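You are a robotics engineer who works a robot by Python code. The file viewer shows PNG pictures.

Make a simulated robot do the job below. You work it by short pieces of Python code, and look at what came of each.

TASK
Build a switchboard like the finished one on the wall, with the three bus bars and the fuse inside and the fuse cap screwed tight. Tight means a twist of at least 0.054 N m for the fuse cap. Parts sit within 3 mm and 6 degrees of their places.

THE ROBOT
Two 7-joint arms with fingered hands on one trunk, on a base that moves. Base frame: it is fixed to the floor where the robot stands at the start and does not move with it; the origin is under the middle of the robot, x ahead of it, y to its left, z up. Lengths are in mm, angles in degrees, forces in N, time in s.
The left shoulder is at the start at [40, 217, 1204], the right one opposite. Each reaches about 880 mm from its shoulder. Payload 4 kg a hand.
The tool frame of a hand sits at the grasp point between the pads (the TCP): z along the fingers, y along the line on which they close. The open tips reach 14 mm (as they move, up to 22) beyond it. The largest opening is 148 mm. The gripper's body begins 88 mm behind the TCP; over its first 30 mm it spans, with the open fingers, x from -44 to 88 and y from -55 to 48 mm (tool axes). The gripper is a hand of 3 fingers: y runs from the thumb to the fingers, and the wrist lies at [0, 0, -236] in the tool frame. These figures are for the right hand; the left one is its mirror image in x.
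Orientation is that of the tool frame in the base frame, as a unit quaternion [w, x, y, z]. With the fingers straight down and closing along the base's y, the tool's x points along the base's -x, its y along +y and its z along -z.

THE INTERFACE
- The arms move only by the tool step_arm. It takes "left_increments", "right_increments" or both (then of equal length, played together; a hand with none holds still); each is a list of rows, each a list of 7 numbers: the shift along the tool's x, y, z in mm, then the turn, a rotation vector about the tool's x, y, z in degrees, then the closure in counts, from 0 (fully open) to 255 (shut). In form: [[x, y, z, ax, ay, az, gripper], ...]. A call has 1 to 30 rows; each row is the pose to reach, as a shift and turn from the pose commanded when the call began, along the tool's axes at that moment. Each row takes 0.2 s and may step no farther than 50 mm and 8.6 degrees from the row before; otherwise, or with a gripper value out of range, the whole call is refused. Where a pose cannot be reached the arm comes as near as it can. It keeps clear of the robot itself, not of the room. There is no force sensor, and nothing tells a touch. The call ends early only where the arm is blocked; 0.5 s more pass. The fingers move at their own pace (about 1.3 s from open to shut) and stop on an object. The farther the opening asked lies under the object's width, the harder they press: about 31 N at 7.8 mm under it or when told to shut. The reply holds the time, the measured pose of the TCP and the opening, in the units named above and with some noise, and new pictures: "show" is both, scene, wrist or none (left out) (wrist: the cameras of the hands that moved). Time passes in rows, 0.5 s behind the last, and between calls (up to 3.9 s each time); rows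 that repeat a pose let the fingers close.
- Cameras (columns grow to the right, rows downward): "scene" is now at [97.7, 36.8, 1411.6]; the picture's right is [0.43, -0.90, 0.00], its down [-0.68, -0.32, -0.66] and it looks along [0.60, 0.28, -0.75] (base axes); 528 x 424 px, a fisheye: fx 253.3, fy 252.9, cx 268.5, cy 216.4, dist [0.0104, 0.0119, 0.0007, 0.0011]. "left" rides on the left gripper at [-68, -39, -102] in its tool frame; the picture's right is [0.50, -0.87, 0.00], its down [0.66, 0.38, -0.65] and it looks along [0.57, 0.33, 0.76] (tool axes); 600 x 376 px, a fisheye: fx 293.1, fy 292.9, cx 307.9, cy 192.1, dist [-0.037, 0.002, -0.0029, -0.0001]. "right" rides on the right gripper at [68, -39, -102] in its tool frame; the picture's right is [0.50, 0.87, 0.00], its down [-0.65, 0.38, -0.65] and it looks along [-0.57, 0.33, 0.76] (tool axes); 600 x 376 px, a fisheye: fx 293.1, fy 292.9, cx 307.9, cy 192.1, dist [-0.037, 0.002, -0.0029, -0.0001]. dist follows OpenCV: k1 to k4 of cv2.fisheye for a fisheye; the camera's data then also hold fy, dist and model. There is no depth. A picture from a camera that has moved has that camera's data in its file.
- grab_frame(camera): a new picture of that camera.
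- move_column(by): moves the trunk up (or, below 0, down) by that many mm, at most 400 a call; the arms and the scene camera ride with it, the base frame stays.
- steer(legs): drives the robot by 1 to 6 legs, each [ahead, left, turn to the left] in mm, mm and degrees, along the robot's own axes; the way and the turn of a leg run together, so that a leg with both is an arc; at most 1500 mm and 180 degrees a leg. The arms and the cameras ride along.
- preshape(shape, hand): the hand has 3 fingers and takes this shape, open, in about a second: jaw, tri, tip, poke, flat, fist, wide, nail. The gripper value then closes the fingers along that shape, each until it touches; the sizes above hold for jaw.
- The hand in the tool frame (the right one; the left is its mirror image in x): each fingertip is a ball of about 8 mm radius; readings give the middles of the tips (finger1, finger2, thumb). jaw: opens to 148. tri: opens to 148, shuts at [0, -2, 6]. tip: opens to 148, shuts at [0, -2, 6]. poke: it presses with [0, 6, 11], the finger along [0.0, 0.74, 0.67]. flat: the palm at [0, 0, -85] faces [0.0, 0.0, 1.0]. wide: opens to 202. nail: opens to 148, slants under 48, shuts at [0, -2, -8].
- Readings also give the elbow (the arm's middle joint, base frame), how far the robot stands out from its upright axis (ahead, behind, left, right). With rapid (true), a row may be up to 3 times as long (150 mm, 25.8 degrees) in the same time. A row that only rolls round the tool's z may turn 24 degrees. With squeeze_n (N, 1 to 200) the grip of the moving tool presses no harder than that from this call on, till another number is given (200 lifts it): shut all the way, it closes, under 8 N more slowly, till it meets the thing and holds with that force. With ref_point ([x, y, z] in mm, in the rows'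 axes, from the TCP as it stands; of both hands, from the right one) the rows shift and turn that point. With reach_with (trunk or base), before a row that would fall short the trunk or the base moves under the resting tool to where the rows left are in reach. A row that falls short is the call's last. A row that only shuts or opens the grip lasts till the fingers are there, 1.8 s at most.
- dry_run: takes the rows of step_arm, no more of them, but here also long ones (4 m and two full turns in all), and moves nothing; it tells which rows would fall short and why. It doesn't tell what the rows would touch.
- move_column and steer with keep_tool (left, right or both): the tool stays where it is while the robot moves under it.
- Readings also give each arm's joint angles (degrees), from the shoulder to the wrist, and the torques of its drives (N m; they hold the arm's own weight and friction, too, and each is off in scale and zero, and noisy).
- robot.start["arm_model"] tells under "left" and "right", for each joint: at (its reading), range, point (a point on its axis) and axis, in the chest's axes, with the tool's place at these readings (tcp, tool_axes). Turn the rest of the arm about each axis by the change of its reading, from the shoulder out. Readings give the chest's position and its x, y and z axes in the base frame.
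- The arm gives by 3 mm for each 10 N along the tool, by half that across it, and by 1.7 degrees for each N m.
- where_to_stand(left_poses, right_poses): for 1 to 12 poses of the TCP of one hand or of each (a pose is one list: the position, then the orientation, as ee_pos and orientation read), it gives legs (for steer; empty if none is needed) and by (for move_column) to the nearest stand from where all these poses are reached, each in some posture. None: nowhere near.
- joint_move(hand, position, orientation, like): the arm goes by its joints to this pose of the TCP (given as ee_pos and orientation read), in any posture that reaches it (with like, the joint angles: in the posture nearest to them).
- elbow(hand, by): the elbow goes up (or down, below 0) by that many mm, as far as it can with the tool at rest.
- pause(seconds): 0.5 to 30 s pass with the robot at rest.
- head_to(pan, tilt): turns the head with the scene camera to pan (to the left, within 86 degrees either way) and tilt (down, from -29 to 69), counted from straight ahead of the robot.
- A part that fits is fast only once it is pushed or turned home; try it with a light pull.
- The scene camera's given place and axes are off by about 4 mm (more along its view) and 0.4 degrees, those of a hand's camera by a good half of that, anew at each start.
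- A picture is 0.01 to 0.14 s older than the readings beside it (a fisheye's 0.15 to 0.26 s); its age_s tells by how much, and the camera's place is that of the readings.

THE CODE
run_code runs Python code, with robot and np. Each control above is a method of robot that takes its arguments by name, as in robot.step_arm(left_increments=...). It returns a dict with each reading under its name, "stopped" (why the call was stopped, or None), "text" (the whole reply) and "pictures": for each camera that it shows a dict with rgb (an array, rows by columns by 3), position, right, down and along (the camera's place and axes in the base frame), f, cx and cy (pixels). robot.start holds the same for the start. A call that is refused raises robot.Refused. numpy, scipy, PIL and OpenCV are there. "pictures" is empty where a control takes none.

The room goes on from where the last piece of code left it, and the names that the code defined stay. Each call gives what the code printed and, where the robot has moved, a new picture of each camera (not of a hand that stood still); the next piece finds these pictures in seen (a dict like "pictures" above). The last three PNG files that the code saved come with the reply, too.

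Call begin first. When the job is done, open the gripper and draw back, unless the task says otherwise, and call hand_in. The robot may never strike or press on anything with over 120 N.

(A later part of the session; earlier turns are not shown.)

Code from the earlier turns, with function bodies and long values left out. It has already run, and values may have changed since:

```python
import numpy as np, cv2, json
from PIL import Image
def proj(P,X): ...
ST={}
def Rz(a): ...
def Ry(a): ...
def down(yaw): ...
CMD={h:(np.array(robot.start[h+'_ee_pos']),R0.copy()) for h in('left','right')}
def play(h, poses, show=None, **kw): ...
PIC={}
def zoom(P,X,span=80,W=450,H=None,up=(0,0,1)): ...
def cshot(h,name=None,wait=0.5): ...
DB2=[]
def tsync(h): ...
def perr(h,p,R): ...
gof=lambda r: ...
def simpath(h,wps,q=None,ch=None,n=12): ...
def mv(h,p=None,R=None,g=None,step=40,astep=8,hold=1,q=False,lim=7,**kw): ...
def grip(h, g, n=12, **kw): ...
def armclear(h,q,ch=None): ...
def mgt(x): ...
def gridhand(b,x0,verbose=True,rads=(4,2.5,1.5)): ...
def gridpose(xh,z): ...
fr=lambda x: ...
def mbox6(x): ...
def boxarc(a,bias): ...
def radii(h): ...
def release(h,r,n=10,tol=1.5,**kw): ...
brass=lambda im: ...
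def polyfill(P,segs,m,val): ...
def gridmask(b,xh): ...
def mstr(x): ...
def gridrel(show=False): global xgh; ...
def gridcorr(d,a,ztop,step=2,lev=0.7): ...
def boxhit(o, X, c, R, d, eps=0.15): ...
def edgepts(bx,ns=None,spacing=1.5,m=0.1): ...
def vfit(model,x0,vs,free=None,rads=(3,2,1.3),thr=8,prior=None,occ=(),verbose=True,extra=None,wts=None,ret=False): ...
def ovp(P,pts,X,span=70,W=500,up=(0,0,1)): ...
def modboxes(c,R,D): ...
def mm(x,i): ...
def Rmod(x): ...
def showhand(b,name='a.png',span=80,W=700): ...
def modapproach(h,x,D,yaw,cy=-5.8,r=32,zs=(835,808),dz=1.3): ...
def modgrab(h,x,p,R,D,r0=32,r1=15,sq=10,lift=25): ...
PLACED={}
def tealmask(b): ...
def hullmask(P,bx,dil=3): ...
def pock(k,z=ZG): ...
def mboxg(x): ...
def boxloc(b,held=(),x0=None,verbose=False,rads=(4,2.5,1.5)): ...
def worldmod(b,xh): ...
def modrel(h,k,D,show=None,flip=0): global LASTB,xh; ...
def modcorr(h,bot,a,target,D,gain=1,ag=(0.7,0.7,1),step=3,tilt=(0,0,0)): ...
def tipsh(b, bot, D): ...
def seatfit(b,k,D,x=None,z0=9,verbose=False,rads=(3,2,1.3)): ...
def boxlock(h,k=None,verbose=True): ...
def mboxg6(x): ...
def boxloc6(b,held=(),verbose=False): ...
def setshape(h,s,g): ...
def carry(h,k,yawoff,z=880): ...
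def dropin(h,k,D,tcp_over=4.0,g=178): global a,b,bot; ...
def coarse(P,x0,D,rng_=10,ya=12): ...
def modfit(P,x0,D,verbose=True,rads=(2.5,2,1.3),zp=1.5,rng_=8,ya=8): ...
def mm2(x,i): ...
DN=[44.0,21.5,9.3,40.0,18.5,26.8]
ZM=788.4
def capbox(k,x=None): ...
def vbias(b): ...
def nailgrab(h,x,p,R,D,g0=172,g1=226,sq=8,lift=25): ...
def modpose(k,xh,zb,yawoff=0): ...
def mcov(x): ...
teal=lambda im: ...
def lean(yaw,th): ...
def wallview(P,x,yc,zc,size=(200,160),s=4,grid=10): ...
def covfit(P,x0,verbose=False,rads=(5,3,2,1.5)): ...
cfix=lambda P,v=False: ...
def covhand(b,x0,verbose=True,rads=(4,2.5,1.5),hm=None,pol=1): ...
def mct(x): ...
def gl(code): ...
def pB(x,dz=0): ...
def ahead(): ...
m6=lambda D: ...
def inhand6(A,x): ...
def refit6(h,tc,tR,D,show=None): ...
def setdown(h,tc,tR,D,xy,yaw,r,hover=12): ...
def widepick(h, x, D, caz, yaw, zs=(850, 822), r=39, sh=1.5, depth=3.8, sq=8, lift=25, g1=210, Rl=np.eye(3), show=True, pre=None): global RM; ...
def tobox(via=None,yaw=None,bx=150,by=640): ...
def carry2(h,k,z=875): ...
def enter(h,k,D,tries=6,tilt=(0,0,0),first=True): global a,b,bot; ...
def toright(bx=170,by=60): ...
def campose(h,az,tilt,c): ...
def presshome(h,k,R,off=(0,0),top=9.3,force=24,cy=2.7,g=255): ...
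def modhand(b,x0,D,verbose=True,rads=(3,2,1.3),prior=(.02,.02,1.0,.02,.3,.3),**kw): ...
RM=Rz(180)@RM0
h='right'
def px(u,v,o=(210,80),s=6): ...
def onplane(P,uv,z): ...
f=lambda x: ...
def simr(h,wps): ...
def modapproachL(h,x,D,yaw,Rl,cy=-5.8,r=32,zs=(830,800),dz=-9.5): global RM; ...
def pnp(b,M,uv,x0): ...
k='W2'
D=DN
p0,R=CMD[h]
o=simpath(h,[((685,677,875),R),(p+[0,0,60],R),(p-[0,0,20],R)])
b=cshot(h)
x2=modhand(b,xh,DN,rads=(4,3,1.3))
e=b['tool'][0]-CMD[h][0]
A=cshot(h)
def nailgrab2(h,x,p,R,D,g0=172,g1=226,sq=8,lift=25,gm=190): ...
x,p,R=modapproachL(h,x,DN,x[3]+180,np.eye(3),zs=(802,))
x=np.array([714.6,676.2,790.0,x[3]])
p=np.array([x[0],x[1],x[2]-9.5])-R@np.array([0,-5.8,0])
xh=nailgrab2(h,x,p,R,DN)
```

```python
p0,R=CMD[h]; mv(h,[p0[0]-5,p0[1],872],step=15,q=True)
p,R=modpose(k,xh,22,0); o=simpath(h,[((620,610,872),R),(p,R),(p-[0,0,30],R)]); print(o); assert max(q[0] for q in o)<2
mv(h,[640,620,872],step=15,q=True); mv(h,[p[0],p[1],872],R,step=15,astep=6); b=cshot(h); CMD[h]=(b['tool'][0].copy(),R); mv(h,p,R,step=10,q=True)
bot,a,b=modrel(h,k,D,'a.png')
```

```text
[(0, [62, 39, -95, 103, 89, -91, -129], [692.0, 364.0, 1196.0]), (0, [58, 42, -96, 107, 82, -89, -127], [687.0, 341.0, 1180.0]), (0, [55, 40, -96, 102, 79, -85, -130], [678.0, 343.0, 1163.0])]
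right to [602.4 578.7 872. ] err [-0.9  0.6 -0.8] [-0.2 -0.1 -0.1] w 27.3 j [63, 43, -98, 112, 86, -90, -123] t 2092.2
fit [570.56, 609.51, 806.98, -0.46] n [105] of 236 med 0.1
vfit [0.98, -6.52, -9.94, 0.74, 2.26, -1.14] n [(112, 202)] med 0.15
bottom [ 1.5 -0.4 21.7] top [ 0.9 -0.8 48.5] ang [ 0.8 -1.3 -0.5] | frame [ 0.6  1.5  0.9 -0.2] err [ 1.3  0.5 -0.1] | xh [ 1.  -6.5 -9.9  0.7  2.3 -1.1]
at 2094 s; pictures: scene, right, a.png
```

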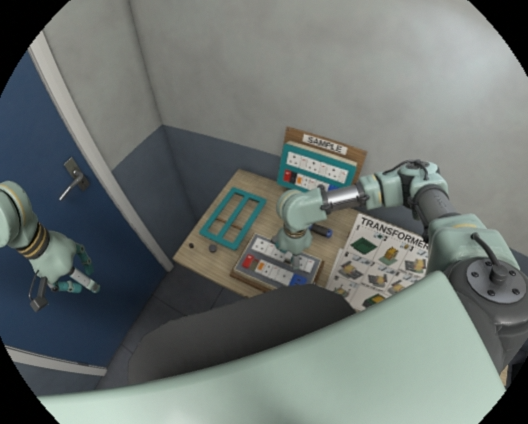

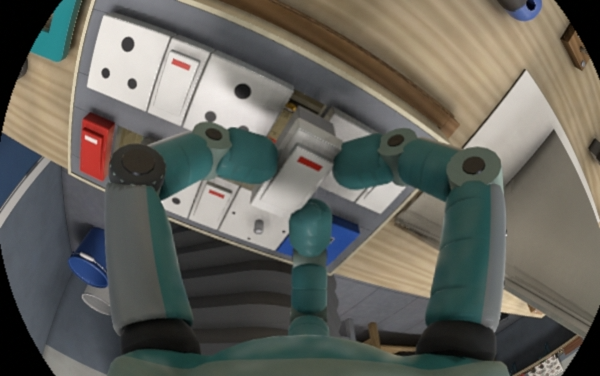

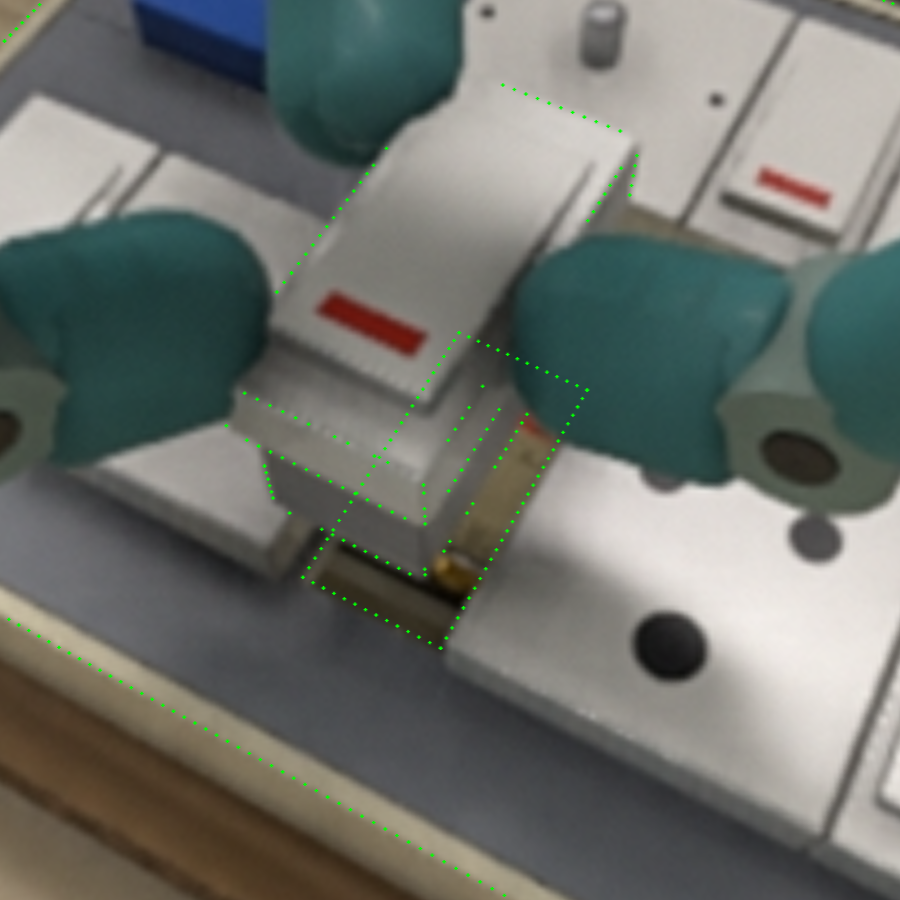

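```python
modcorr(h,bot,a,vbias(b)+[0,0,13],D,ag=(1,1,1),step=4); bot,a,b=modrel(h,k,D)
ok=enter(h,k,D,first=False); print(ok); bot,a,b=modrel(h,k,D,'a.png')
```

```text
bottom [-0.6 -0.6 13.3] top [-0.6 -0.4 40.1] ang [-0.4  0.1  0.4] | frame [ 0.6  1.8  0.4 -0. ] err [ 1.1  0.6 -0.2] | xh [ 1.  -6.6 -9.9  0.3  1.9 -1.1]
bottom [-0.6 -0.1  4.8] top [-0.5  0.1 31.6] ang [-0.4  0.3 -0.4] | frame [-0.4  2.1  0.7 -0.1] err [0.1 1.3 1.3] | xh [ 0.8 -6.4 -9.5  0.5  1.8 -1.9]
bottom [-0.7  0.3  0.4] top [-0.2  0.2 27.2] ang [ 0.2  1.  -0.1] | frame [-0.7  1.4 -0.5 -0.1] err [-0.3  0.9 -1.3] | xh [ 0.9 -6.4 -9.7  0.7  1.8 -2.3]
bottom [-0.8  0.2 -3.4] top [-0.4  0.4 23.4] ang [-0.3  0.9 -0.1] | frame [-0.3  1.7  0.6 -0.1] err [-0.1  1.7 -0.1] | xh [ 0.8 -6.3 -9.6  0.7  1.3 -2.6]
  IN
True
fit [569.76, 609.71, 806.64, -0.37] n [56] of 236 med 0.09
vfit [0.83, -6.34, -9.54, 0.72, 1.32, -2.7] n [(84, 152)] med 0.08
bottom [-0.9  0.2 -3.4] top [-0.4  0.4 23.4] ang [-0.3  1.  -0.1] | frame [-0.2  1.7  0.5 -0.1] err [-0.1  1.7 -0.1] | xh [ 0.8 -6.3 -9.5  0.7  1.3 -2.7]
at 2102 s; pictures: scene, right, a.png
```

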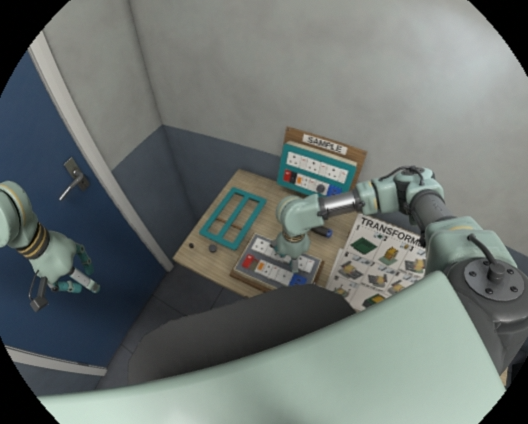

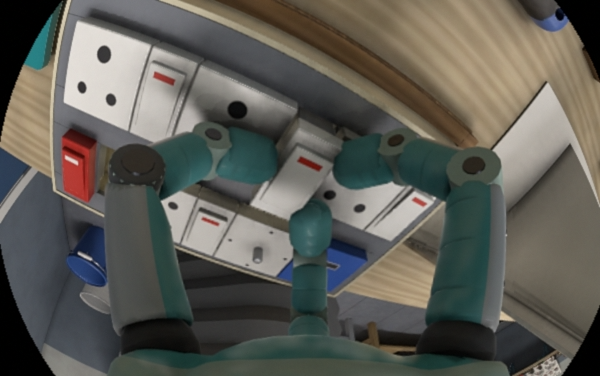

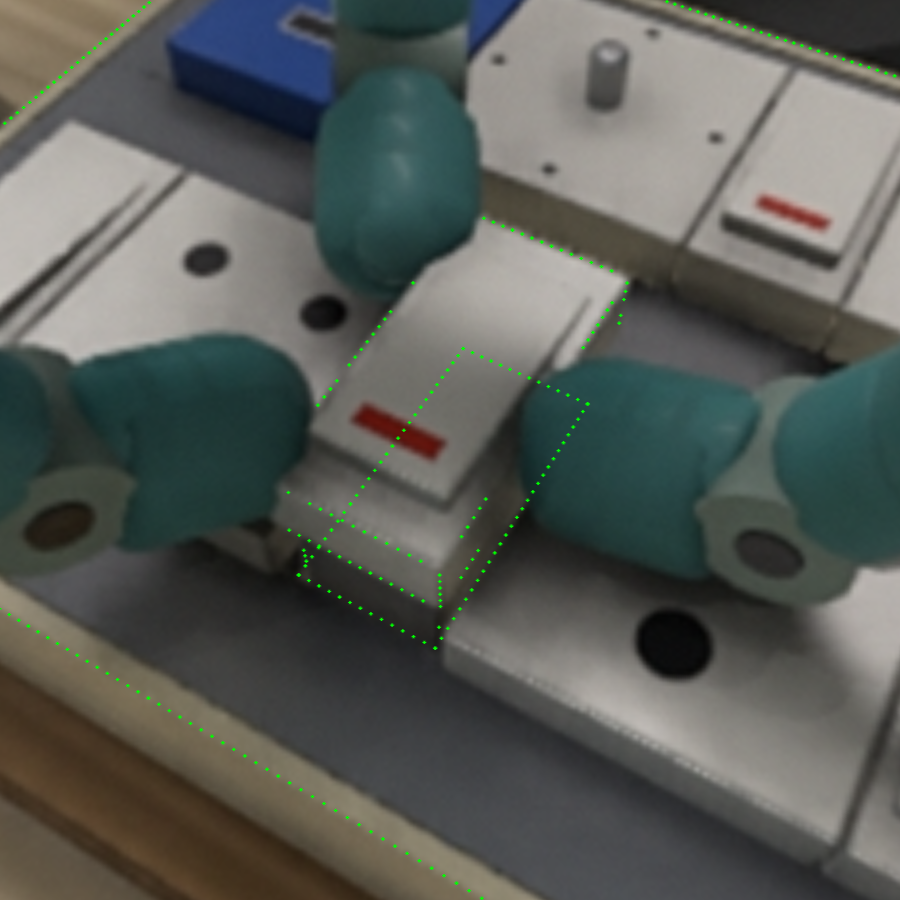

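```python
y=dropin(h,k,D,tcp_over=11,g=178); print(y)
```

```text
bottom [-1.   0.  -6.8] top [-0.4  0.1 20. ] ang [-0.3  1.2 -0.1] | frame [ 0.4  1.3 -0.6 -0. ] err [ 0.6  1.1 -1.7] | xh [ 0.9 -6.3 -9.6  0.7  1.3 -3. ]
release [29.9 29.7 29.8] 0
W2 seat [-0.1 -0.1  9.7 -0.4  3.2  0.3] frame [-0.3  1.7  1.1 -0.1]
[-0.1 -0.1  9.7 -0.4  3.2  0.3]
at 2107 s; pictures: scene, right, a.png
```

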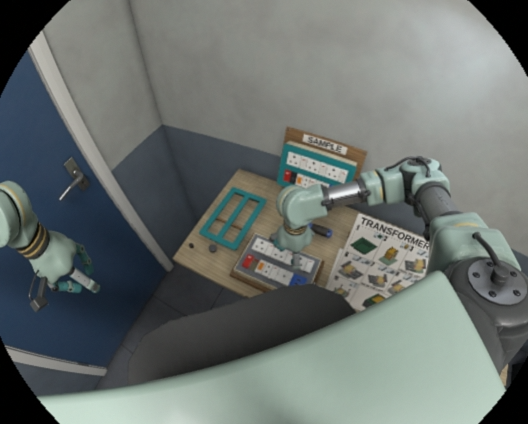

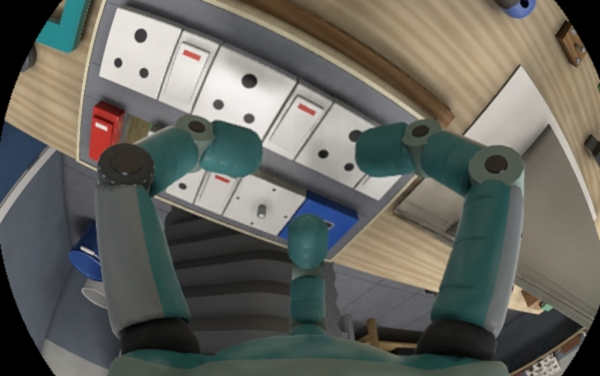

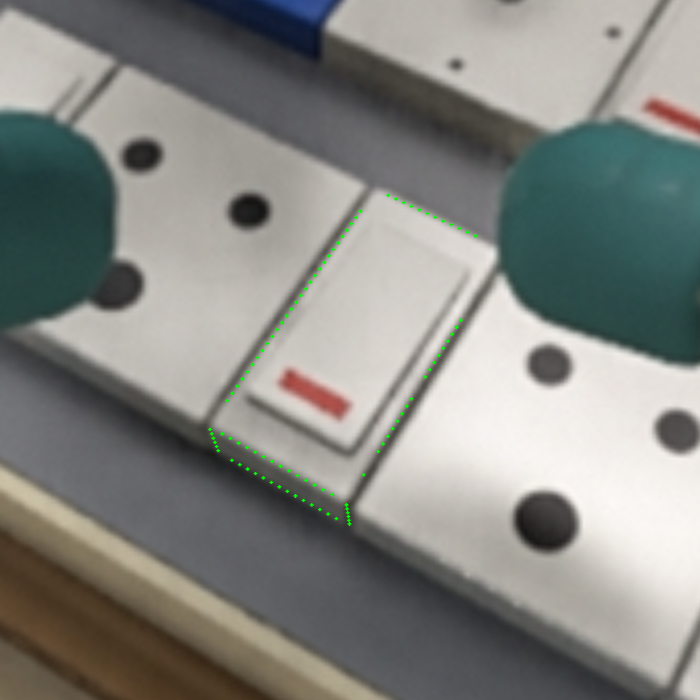

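```python
presshome(h,k,down(180),off=(-5,0),top=10.5,cy=2.7); PLACED[k]=1
mv(h,CMD[h][0]+[0,0,15],g=gof(45),step=10,q=True); b=cshot(h,wait=1.0); y,x=seatfit(b,k,D); Image.fromarray(ovp(b,vfit.pts[0],pock(k)+[0,0,5],130,800)).save('a.png')
```

```text
true [597.9 582.2 838.9] true-cmd [ 0.1 -0.5 -0.9] frame [ 0.9  0.6 -0.1  0. ]
  press z 830.8 true 833.4 (over grid 27.6) F 9 [[5.1, 3.7, 6.2], [-5.8, 2.7, 7.3], [0.3, -7.8, 6.3]]
  press z 826.8 true 833.1 (over grid 27.3) F 21 [[5.1, 3.7, 6.2], [-5.8, 2.7, 7.3], [0.4, -6.2, 5.9]]
W2 seat [ 0.1  0.1  9.3 -0.5  1.5  0.5] frame [-0.6  1.9  0.4 -0. ]
at 2126 s; pictures: scene, right, a.png
```

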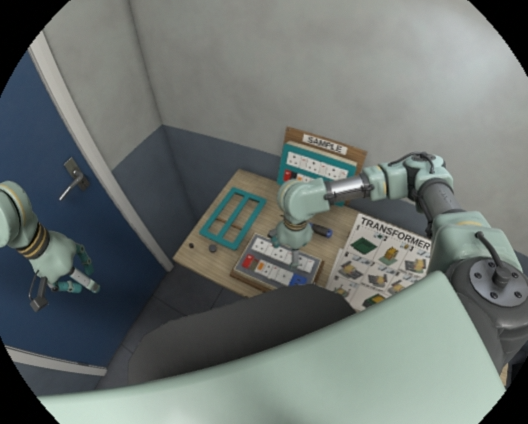

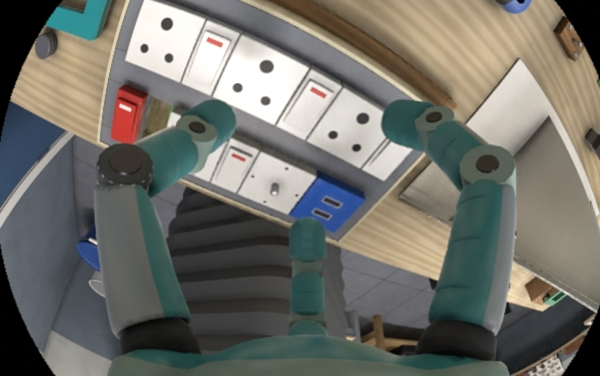

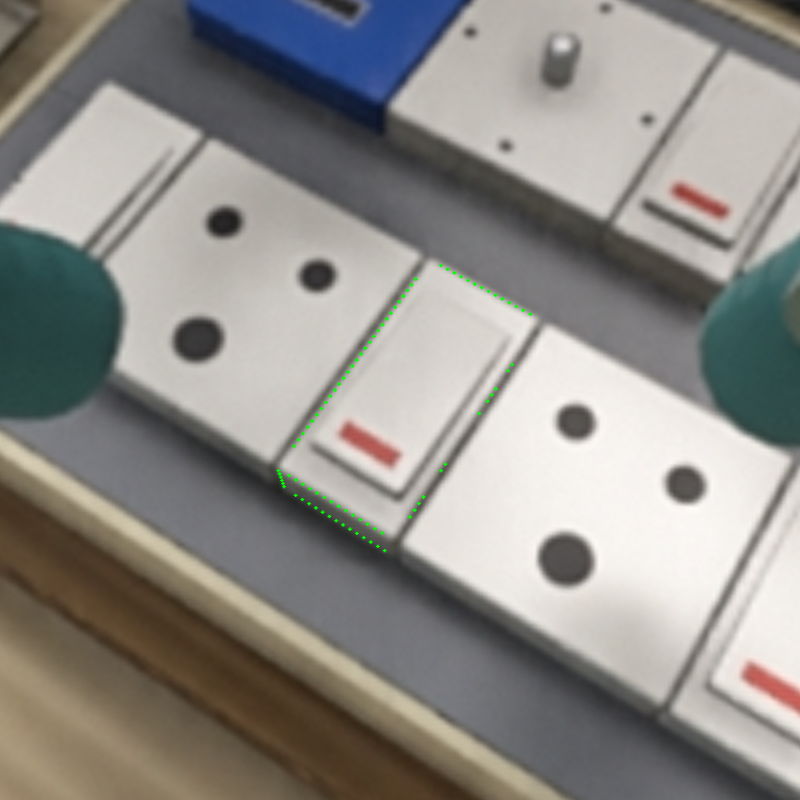

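```python
presshome(h,k,down(180),off=(-5,0),top=10.5,cy=2.7,force=28)
mv(h,[603,600,1000],down(130),step=30,q=True); setshape(h,'nail',172)
wps=[((640,600,1078),down(96)),((740,500,1078),down(96)),((810,280,1078),down(96)),((800,255,880),Ry(2.5)@down(96)),((763,251,779),Ry(4)@down(96))]
simr(h,wps)
for p,R in wps[:4]: mv(h,p,R,step=30,astep=6)
A=cshot(h); x=modfit(A,[769.1,251,ZM,96.1],DN,rng_=5,ya=6); Image.fromarray(ovp(A,vfit.pts[0],[x[0],x[1],778],110,700)).save('a.png'); print(x)
```

```text
true [597.6 582.2 839. ] true-cmd [-0.3 -0.4 -0.8] frame [0.1 1.4 0.4 0. ]
  press z 830.8 true 833.3 (over grid 27.5) F 8 [[7.0, 3.3, 5.9], [-5.5, 4.8, 7.2], [0.2, -4.7, 6.2]]
  press z 826.8 true 833.1 (over grid 27.3) F 21 [[7.0, 3.3, 5.9], [-5.7, 4.7, 7.1], [0.2, -4.7, 6.2]]
  press z 824.2 true 832.9 (over grid 27.1) F 29 [[7.0, 3.3, 5.9], [-4.7, 5.1, 7.6], [0.2, -4.7, 6.2]]
[640, 600, 1078] (0, [94, 47, -100, 116, 120, -99, -42], [722.0, 335.0, 1351.0]) [324, 307, 213]
[740, 500, 1078] (0, [92, 65, -98, 110, 121, -102, -65], [709.0, 224.0, 1341.0]) [313, 291, 152]
[810, 280, 1078] (0, [92, 92, -96, 102, 121, -104, -99], [625.0, 72.0, 1334.0]) [315, 300, 188]
[800, 255, 880] (0, [73, 82, -115, 87, 107, -58, -122], [657.0, 115.0, 1302.0]) [278, 154, 121]
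[763, 251, 779] (0, [59, 72, -119, 79, 107, -38, -128], [672.0, 156.0, 1254.0]) [228, 80, 94]
right to [ 640.  600. 1078.] err [1.  0.7 0.2] [-0.2 -0.   0.1] w 48.8 j [94, 48, -100, 117, 120, -99, -42] t 2147.7
right to [ 740.  500. 1078.] err [-0.1  2.7  1.1] [-0.2  0.1 -0.3] w 48.8 j [93, 66, -98, 111, 121, -102, -64] t 2149.4
right to [ 810.  280. 1078.] err [-2.3  1.8  0.9] [-0.2  0.1 -0.2] w 48.8 j [89, 93, -93, 103, 122, -104, -98] t 2152.1
right to [800. 255. 880.] err [ 0.2 -0.1  3.1] [-0.5 -0.2 -0.3] w 48.8 j [74, 84, -116, 89, 106, -58, -120] t 2154.2
vfit [770.37, 249.25, 790.21, 96.04] n [(151, 199)] med 0.05
[770.4 249.2 790.2  96. ]
at 2155 s; pictures: scene, right, a.png
```

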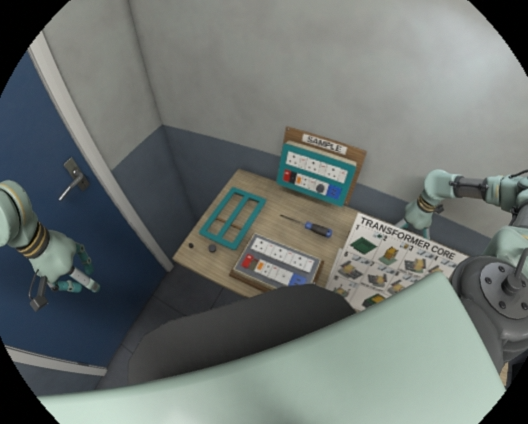

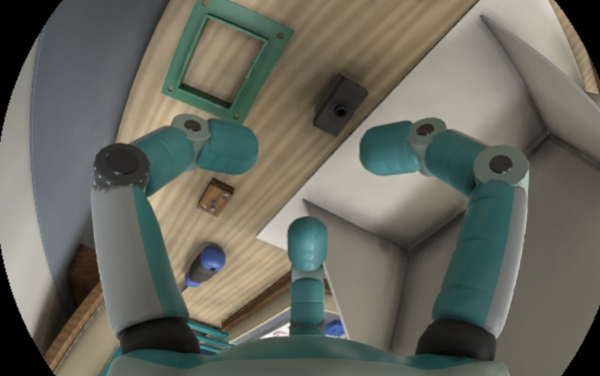

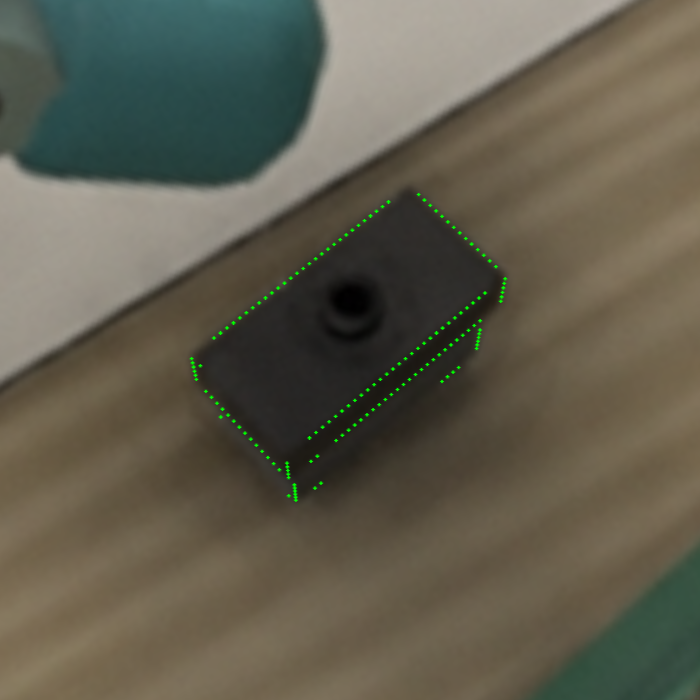

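```python
k='FH'; D=DN
x,p,R=modapproachL(h,x,DN,x[3],Ry(3.5),zs=(835,805)); print(x,p,RM.round(2))
A=DB2[-1]; im=zoom(A,[x[0],x[1],782],70,900,900).astype(float); Image.fromarray(np.clip((im/255*2.6)**0.8*255,0,255).astype(np.uint8)).save('a.png')
```

```text
vfit [769.47, 248.66, 790.28, 96.12] n [(102, 195)] med 0.08
  moved [-0.9 -0.6  0.1  0.1] err [-0.4  1.   2.7] clear [267, 101, 86]
vfit [769.15, 249.59, 790.64, 96.1] n [(141, 201)] med 0.09
  moved [-1.1  1.9 -1.9 -0.5] err [0.1 1.  0.4] clear [249, 87, 88]
[768.4 250.5 788.4  95.6] [762.6 250.  779.3] [[-1.   0.  -0. ]
 [-0.   1.   0.1]
 [ 0.   0.1 -1. ]]
at 2159 s; pictures: scene, right, b.png, a.png
```

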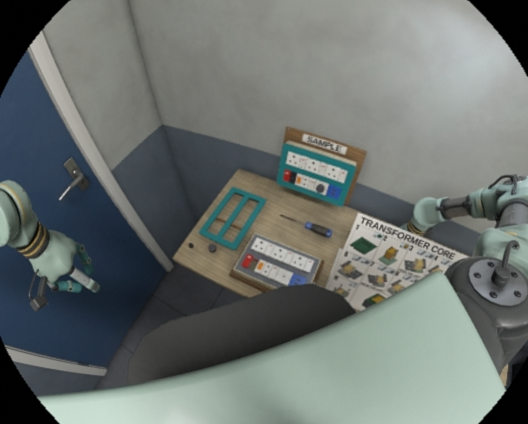

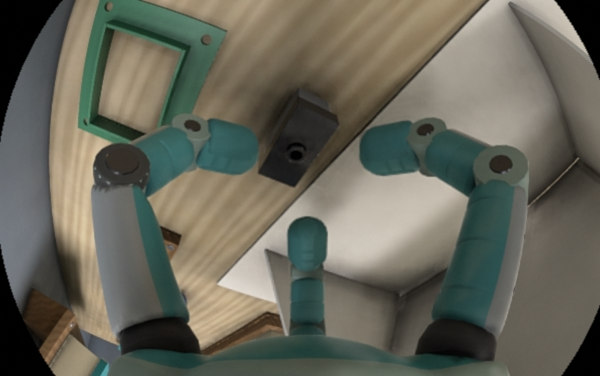

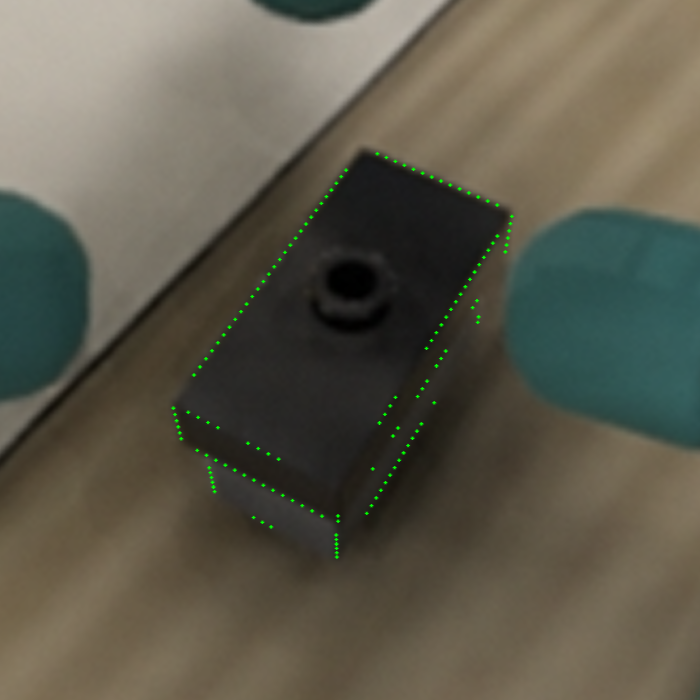

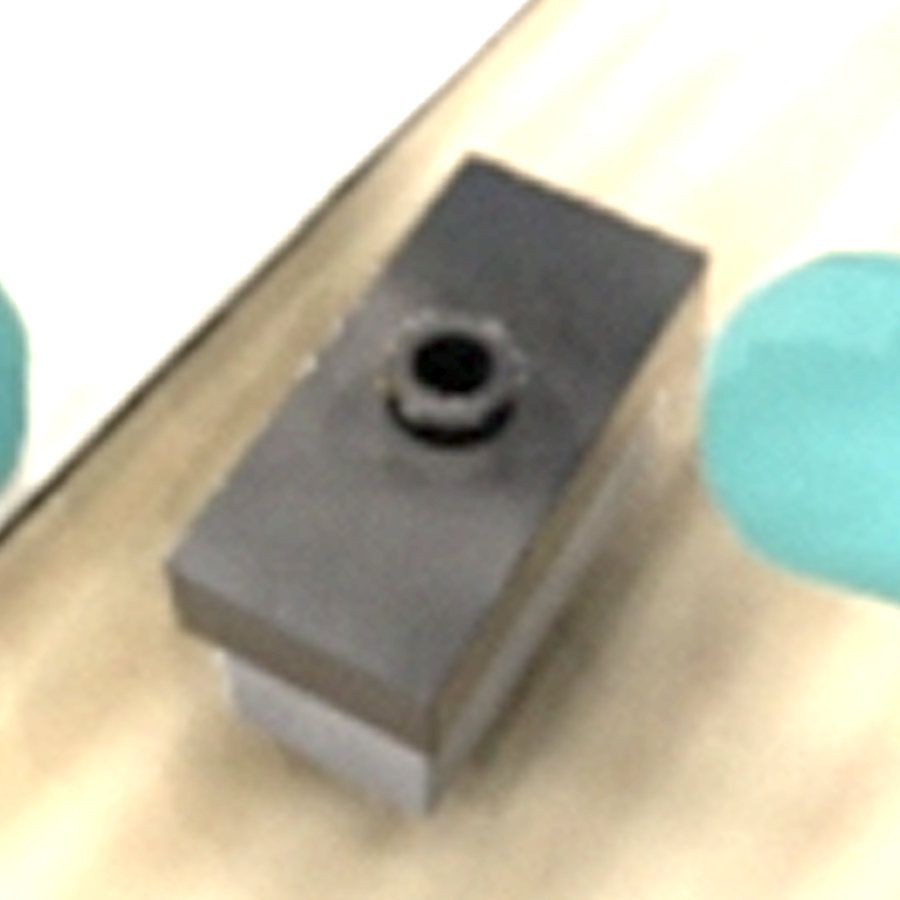

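```python
x=np.array([769.2,249.6,790.4,96.0]); R=Ry(3.5)@down(96.0); RM=R.T@Rz(96.0); p=np.array([x[0],x[1],x[2]-9.5])-R@np.array([0,-5.8,0])
xh=nailgrab2(h,x,p,R,DN); print(xh)
```

```text
open, in tool [ 0.3 -4.9 -9.8 -0.2 -0.  -0. ] err [ 1.3 -0.3 -0.8]
   [[15.3, 10.5, -10.9], [-14.8, 10.7, -9.8], [0.0, -23.8, -9.0]]
vfit [0.53, -7.22, -10.76, -0.25, -2.78, 0.04] n [(92, 203)] med 0.09
   [[15.3, 10.5, -10.9], [-14.8, 10.7, -9.8], [0.0, -23.8, -9.0]]
[  0.5  -7.2 -10.8  -0.2  -2.8   0. ]
at 2168 s; pictures: scene, right, a.png
```

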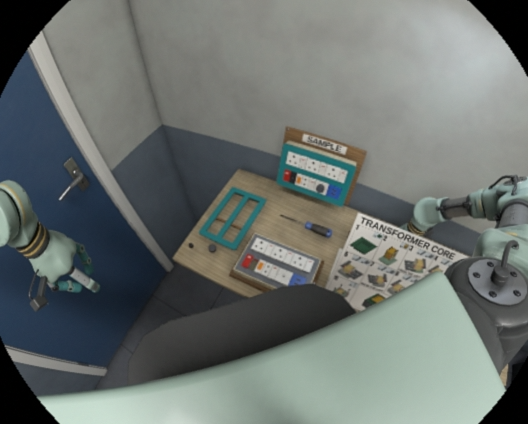

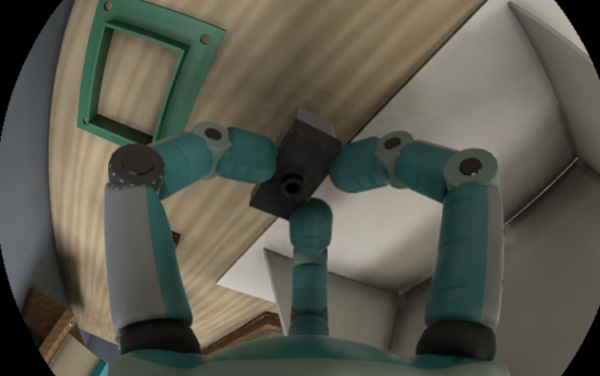

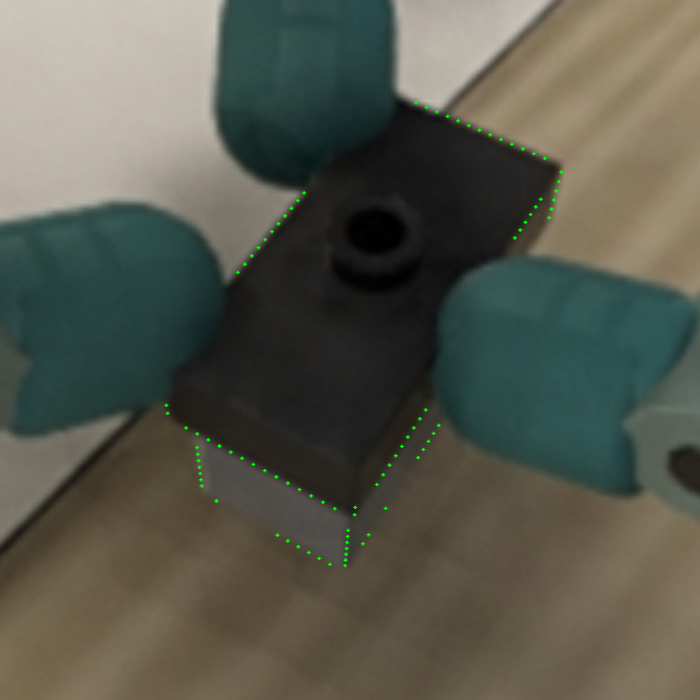

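```python
mv(h,[800,255,880],Ry(2)@down(96),step=15,q=True)
c=pock('FH'); p,R=modpose(k,xh,22,180)
wps=[((810,280,1075),down(96)),((740,500,1075),down(110)),((600,640,1075),down(150)),((p[0],p[1],960),R),((p[0],p[1],875),R),(p-[0,0,30],R)]
o=simpath(h,wps); print(o); assert max(q[0] for q in o)<2
for pp,RR in wps[:5]: mv(h,pp,RR,step=25,astep=6,q=True)
b=cshot(h); b['hm']=tealmask(b); xh=modhand(b,xh,DN,rads=(4,3,1.3)); showhand(b,'b.png')
p,R=modpose(k,xh,24,180); CMD[h]=(b['tool'][0].copy(),CMD[h][1]); mv(h,p,R,step=10,q=True); bot,a,b=modrel(h,k,D,'a.png')
```

```text
[(0, [89, 92, -94, 103, 121, -103, -99], [627.0, 70.0, 1333.0]), (0, [90, 65, -95, 110, 121, -103, -77], [712.0, 223.0, 1333.0]), (0, [89, 39, -93, 115, 120, -105, -86], [718.0, 387.0, 1327.0]), (0, [71, 29, -93, 111, 104, -103, -109], [688.0, 437.0, 1228.0]), (0, [61, 27, -92, 102, 91, -98, -117], [665.0, 429.0, 1169.0]), (0, [54, 25, -92, 93, 83, -91, -124], [643.0, 426.0, 1133.0])]
vfit [0.29, -7.45, -10.32, -1.28, -1.63, 0.39] n [(110, 203)] med 0.11
fit [570.58, 609.76, 806.99, -0.27] n [65] of 198 med 0.04
vfit [0.29, -7.43, -10.34, -1.27, -1.23, 0.56] n [(108, 203)] med 0.11
bottom [-2.7 -0.5 22.7] top [-2.8 -0.5 49.5] ang [ 0.1 -0.4 -0.2] | frame [0.6 1.8 0.9 0. ] err [-2.3  1.2 -0.5] | xh [  0.3  -7.4 -10.3  -1.3  -1.2   0.6]
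at 2183 s; pictures: scene, right, b.png, a.png
```

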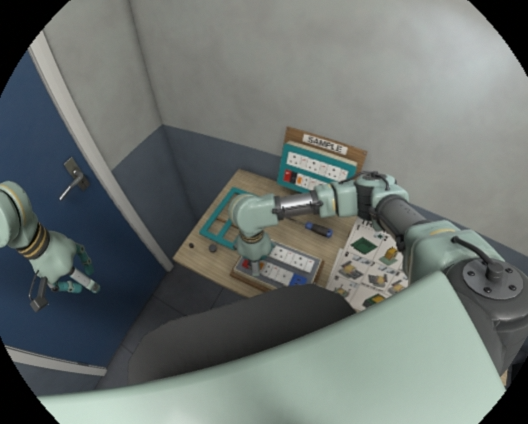

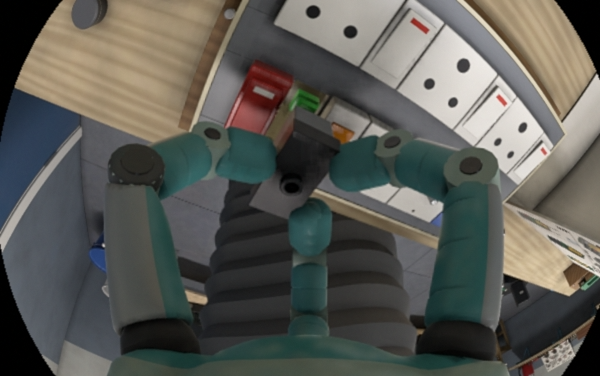

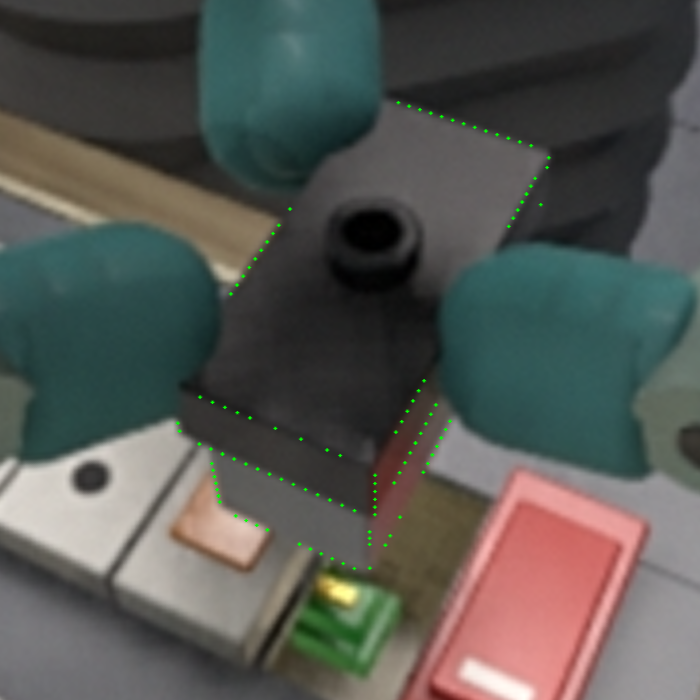

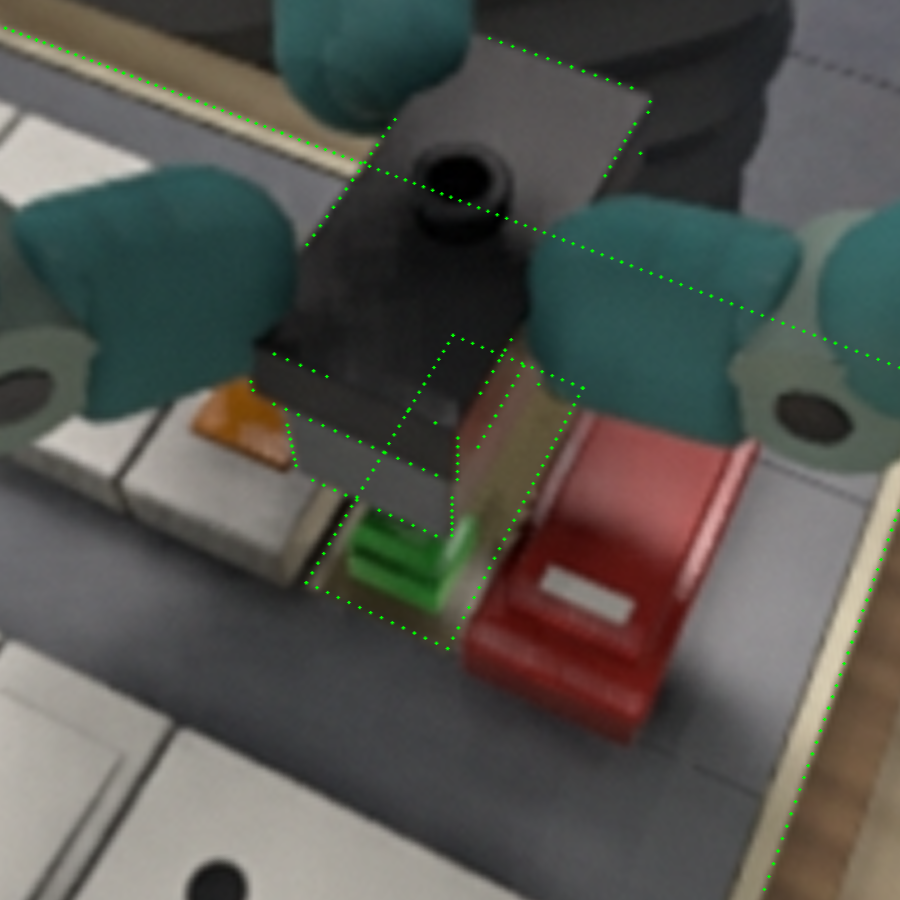

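```python
modcorr(h,bot,a,vbias(b)+[0,0,16],D,ag=(1,1,1),step=4); bot,a,b=modrel(h,k,D)
modcorr(h,bot,a,vbias(b)+[0,0,11],D,gain=0.7,ag=(.5,.5,.7),step=3); bot,a,b=modrel(h,k,D)
ok=enter(h,k,D,first=False); print(ok); bot,a,b=modrel(h,k,D,'a.png')
```

```text
bottom [ 0.5  0.5 15.8] top [ 0.7  0.2 42.6] ang [ 0.7  0.5 -0.3] | frame [-0.4  2.   1.  -0. ] err [-2.4  2.  -0.7] | xh [  0.5  -7.3 -10.3  -1.2  -0.6  -0.3]
bottom [-0.1  0.4 11.1] top [ 0.1  0.1 37.9] ang [0.7 0.4 0.1] | frame [-1.1  1.7  1.9 -0.1] err [-3.1  1.9  0.3] | xh [  0.5  -7.3 -10.4  -1.1  -0.4  -0.1]
bottom [-0.8 -0.3  4. ] top [-0.6 -0.3 30.8] ang [-0.1  0.6 -0.1] | frame [-0.4  1.   0.8 -0. ] err [-2.6  1.2 -0.5] | xh [  0.3  -7.1 -10.   -1.   -0.3  -0.7]
bottom [-1.  -0.2  1.5] top [-0.7 -0.  28.3] ang [-0.3  0.7 -0.1] | frame [ 0.3  1.6  1.3 -0. ] err [-2.4  1.9  0. ] | xh [  0.3  -7.1 -10.   -1.   -0.4  -0.8]
bottom [ 0.1 -0.5 -2.7] top [ 0.7 -0.1 24.1] ang [-0.8  1.3 -0.1] | frame [ 0.2  0.6  1.7 -0. ] err [-1.7  0.3 -0.4] | xh [  0.6  -7.6 -11.4  -0.9  -1.1  -1.8]
  IN
True
fit [570.16, 608.58, 807.83, -0.3] n [72] of 198 med 0.07
vfit [0.65, -7.66, -11.46, -0.98, -1.16, -1.94] n [(86, 159)] med 0.12
bottom [ 0.2 -0.6 -2.7] top [ 0.8 -0.2 24.1] ang [-0.8  1.4 -0.1] | frame [ 0.2  0.6  1.7 -0. ] err [-1.6  0.2 -0.4] | xh [  0.6  -7.7 -11.5  -1.   -1.2  -1.9]
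at 2190 s; pictures: scene, right, a.png
```

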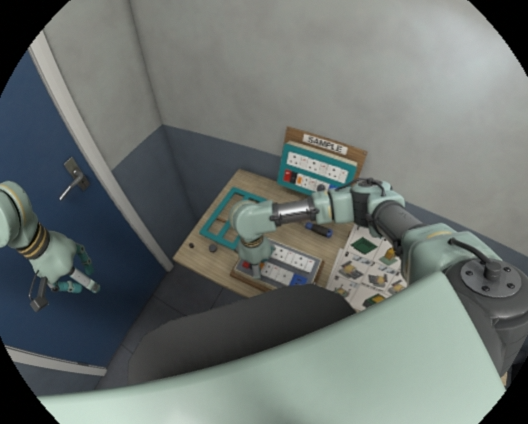

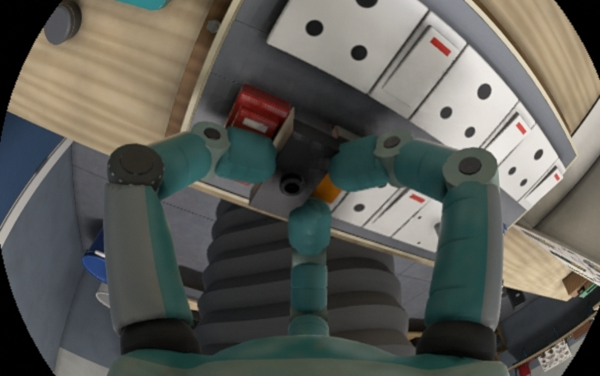

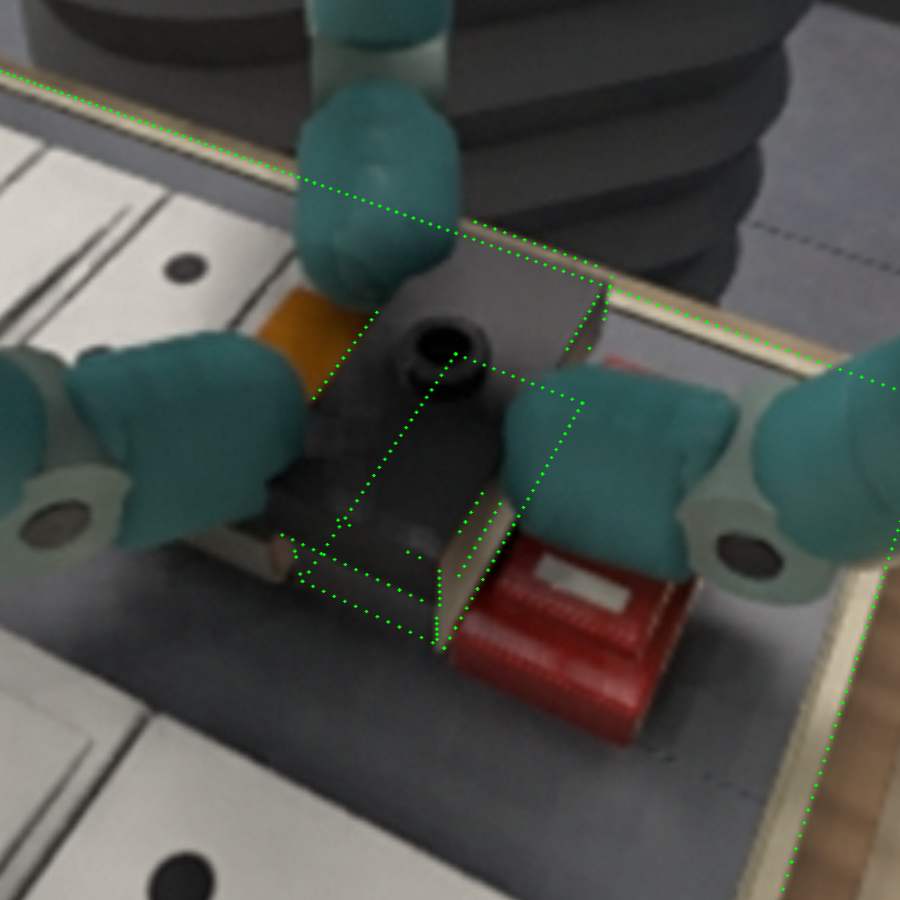

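```python
y=dropin(h,k,D,tcp_over=11,g=178); print(y)
```

```text
bottom [-0.8 -0.5 -4. ] top [ 0.8 -0.2 22.8] ang [-0.6  3.4 -0.5] | frame [ 0.4  0.7  1.1 -0. ] err [-1.4  0.5 -0.4] | xh [  0.7  -7.5 -11.6  -0.7  -1.1  -4.1]
release [31.  29.6 31.6] 1
FH seat [ 1.7  0.1 13.7  1.2 -2.3 -2.8] frame [ 0.3  1.2  1.  -0.1]
[ 1.7  0.1 13.7  1.2 -2.3 -2.8]
at 2196 s; pictures: scene, right, a.png
```

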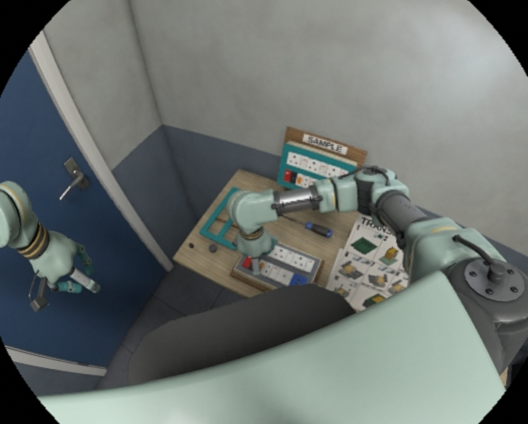

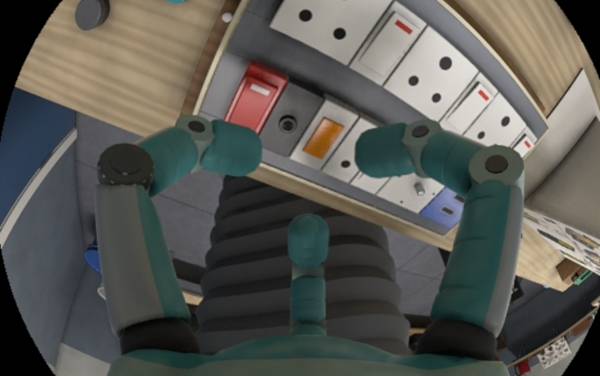

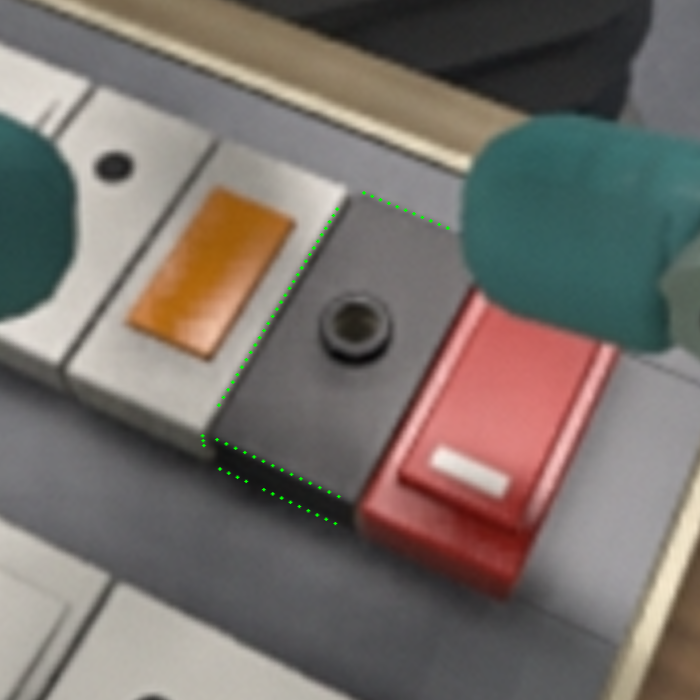

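```python
presshome(h,k,down(180),off=(0,0),top=12.0,cy=0.5,force=27); PLACED[k]=1
mv(h,CMD[h][0]+[0,0,12],g=gof(45),step=10,q=True); b=cshot(h,wait=1.0); y,x=seatfit(b,k,D); Image.fromarray(zoom(b,pock(k)+[0,0,8],90,900,900)).save('a.png'); PIC['fh1']=b
```

```text
true [536.5 675.3 841.3] true-cmd [-0.8  0.1  0. ] frame [ 0.2  2.   1.4 -0.1]
  press z 832.3 true 835.0 (over grid 29.2) F 9 [[6.2, 2.6, 6.5], [-5.6, 2.7, 5.4], [-0.1, -8.7, 5.9]]
  press z 828.3 true 834.1 (over grid 28.3) F 19 [[5.9, 2.1, 7.4], [-5.6, 2.7, 5.4], [-0.1, -8.7, 5.9]]
  press z 825.5 true 833.7 (over grid 27.9) F 27 [[5.3, 2.9, 6.8], [-4.7, 2.9, 6.1], [0.4, -6.7, 5.7]]
FH seat [ 2.9  1.3 17.   1.5 -3.4 -5.2] frame [ 0.2  2.3  1.9 -0.2]
at 2215 s; pictures: scene, right, a.png
```

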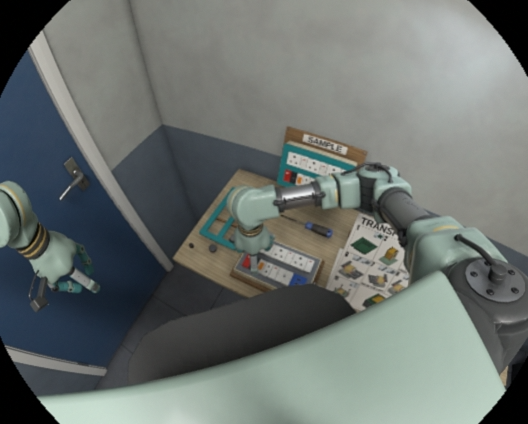

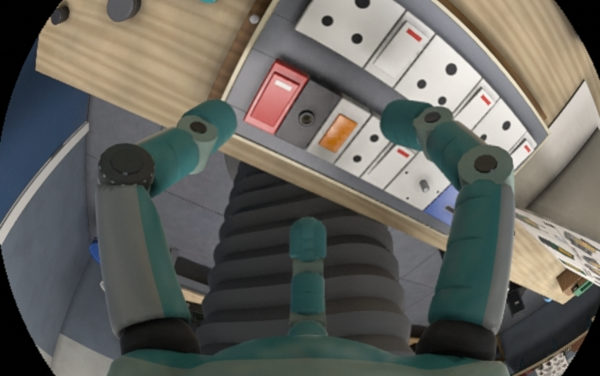

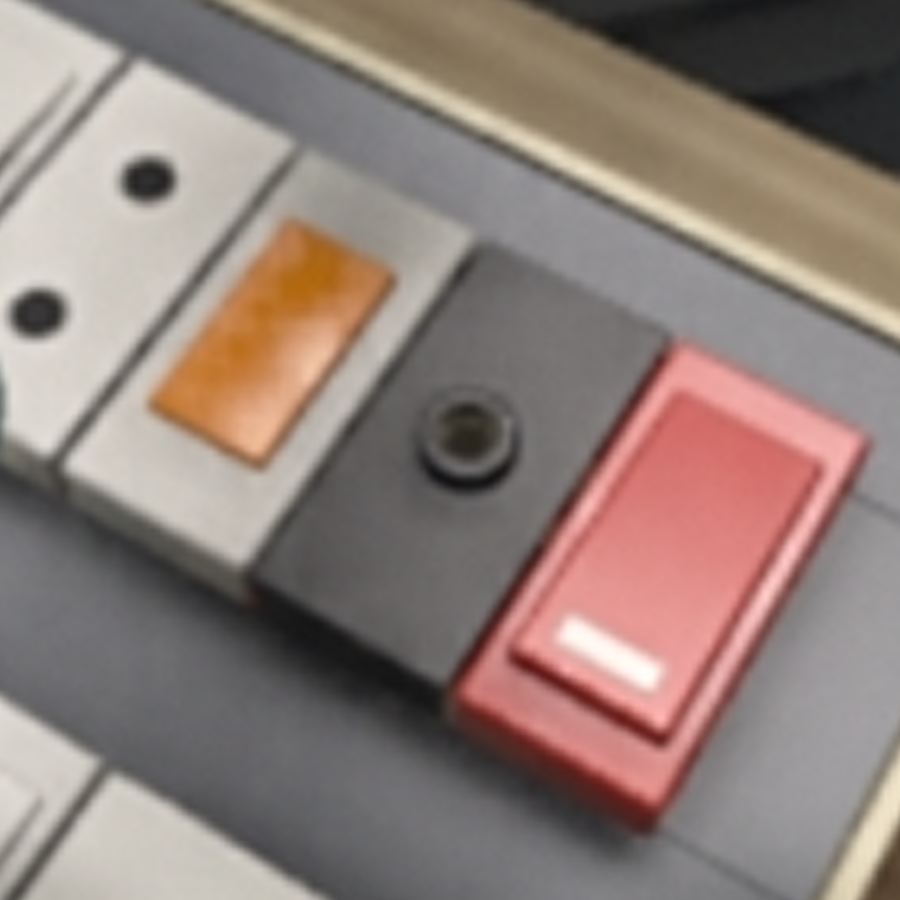

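```python
X=np.array([803,412,785.]); ims=[]
for i,P in list(enumerate(DB2))[480:]:
    o=np.array(P['position']); dist=np.linalg.norm(o-X); uv=proj(P,X)
    if dist<190 and 30<uv[0]<570 and 15<uv[1]<340 and o[0]>700: ims.append((i,dist,P))
print([(i,round(d),P['position'].round().tolist()) for i,d,P in ims])
sel=ims[:16]
tiles=[cv2.putText(zoom(P,X,60,330,330).copy(),str(i),(5,20),0,0.7,(255,255,0),2) for i,d,P in sel]
while len(tiles)%4: tiles.append(tiles[0]*0)
Image.fromarray(np.vstack([np.hstack(tiles[j:j+4]) for j in range(0,len(tiles),4)])).save('a.png')
```

```text
[(490, 177, [837.0, 310.0, 925.0]), (491, 156, [837.0, 312.0, 899.0]), (492, 174, [837.0, 312.0, 922.0]), (493, 173, [837.0, 312.0, 922.0]), (494, 174, [787.0, 300.0, 917.0]), (496, 174, [774.0, 396.0, 956.0]), (497, 149, [775.0, 397.0, 931.0]), (498, 118, [777.0, 396.0, 898.0]), (499, 140, [779.0, 398.0, 922.0]), (500, 185, [759.0, 396.0, 964.0]), (518, 178, [817.0, 278.0, 901.0]), (519, 172, [820.0, 273.0, 884.0]), (520, 189, [820.0, 272.0, 911.0])]
at 2215 s; pictures: a.png
```

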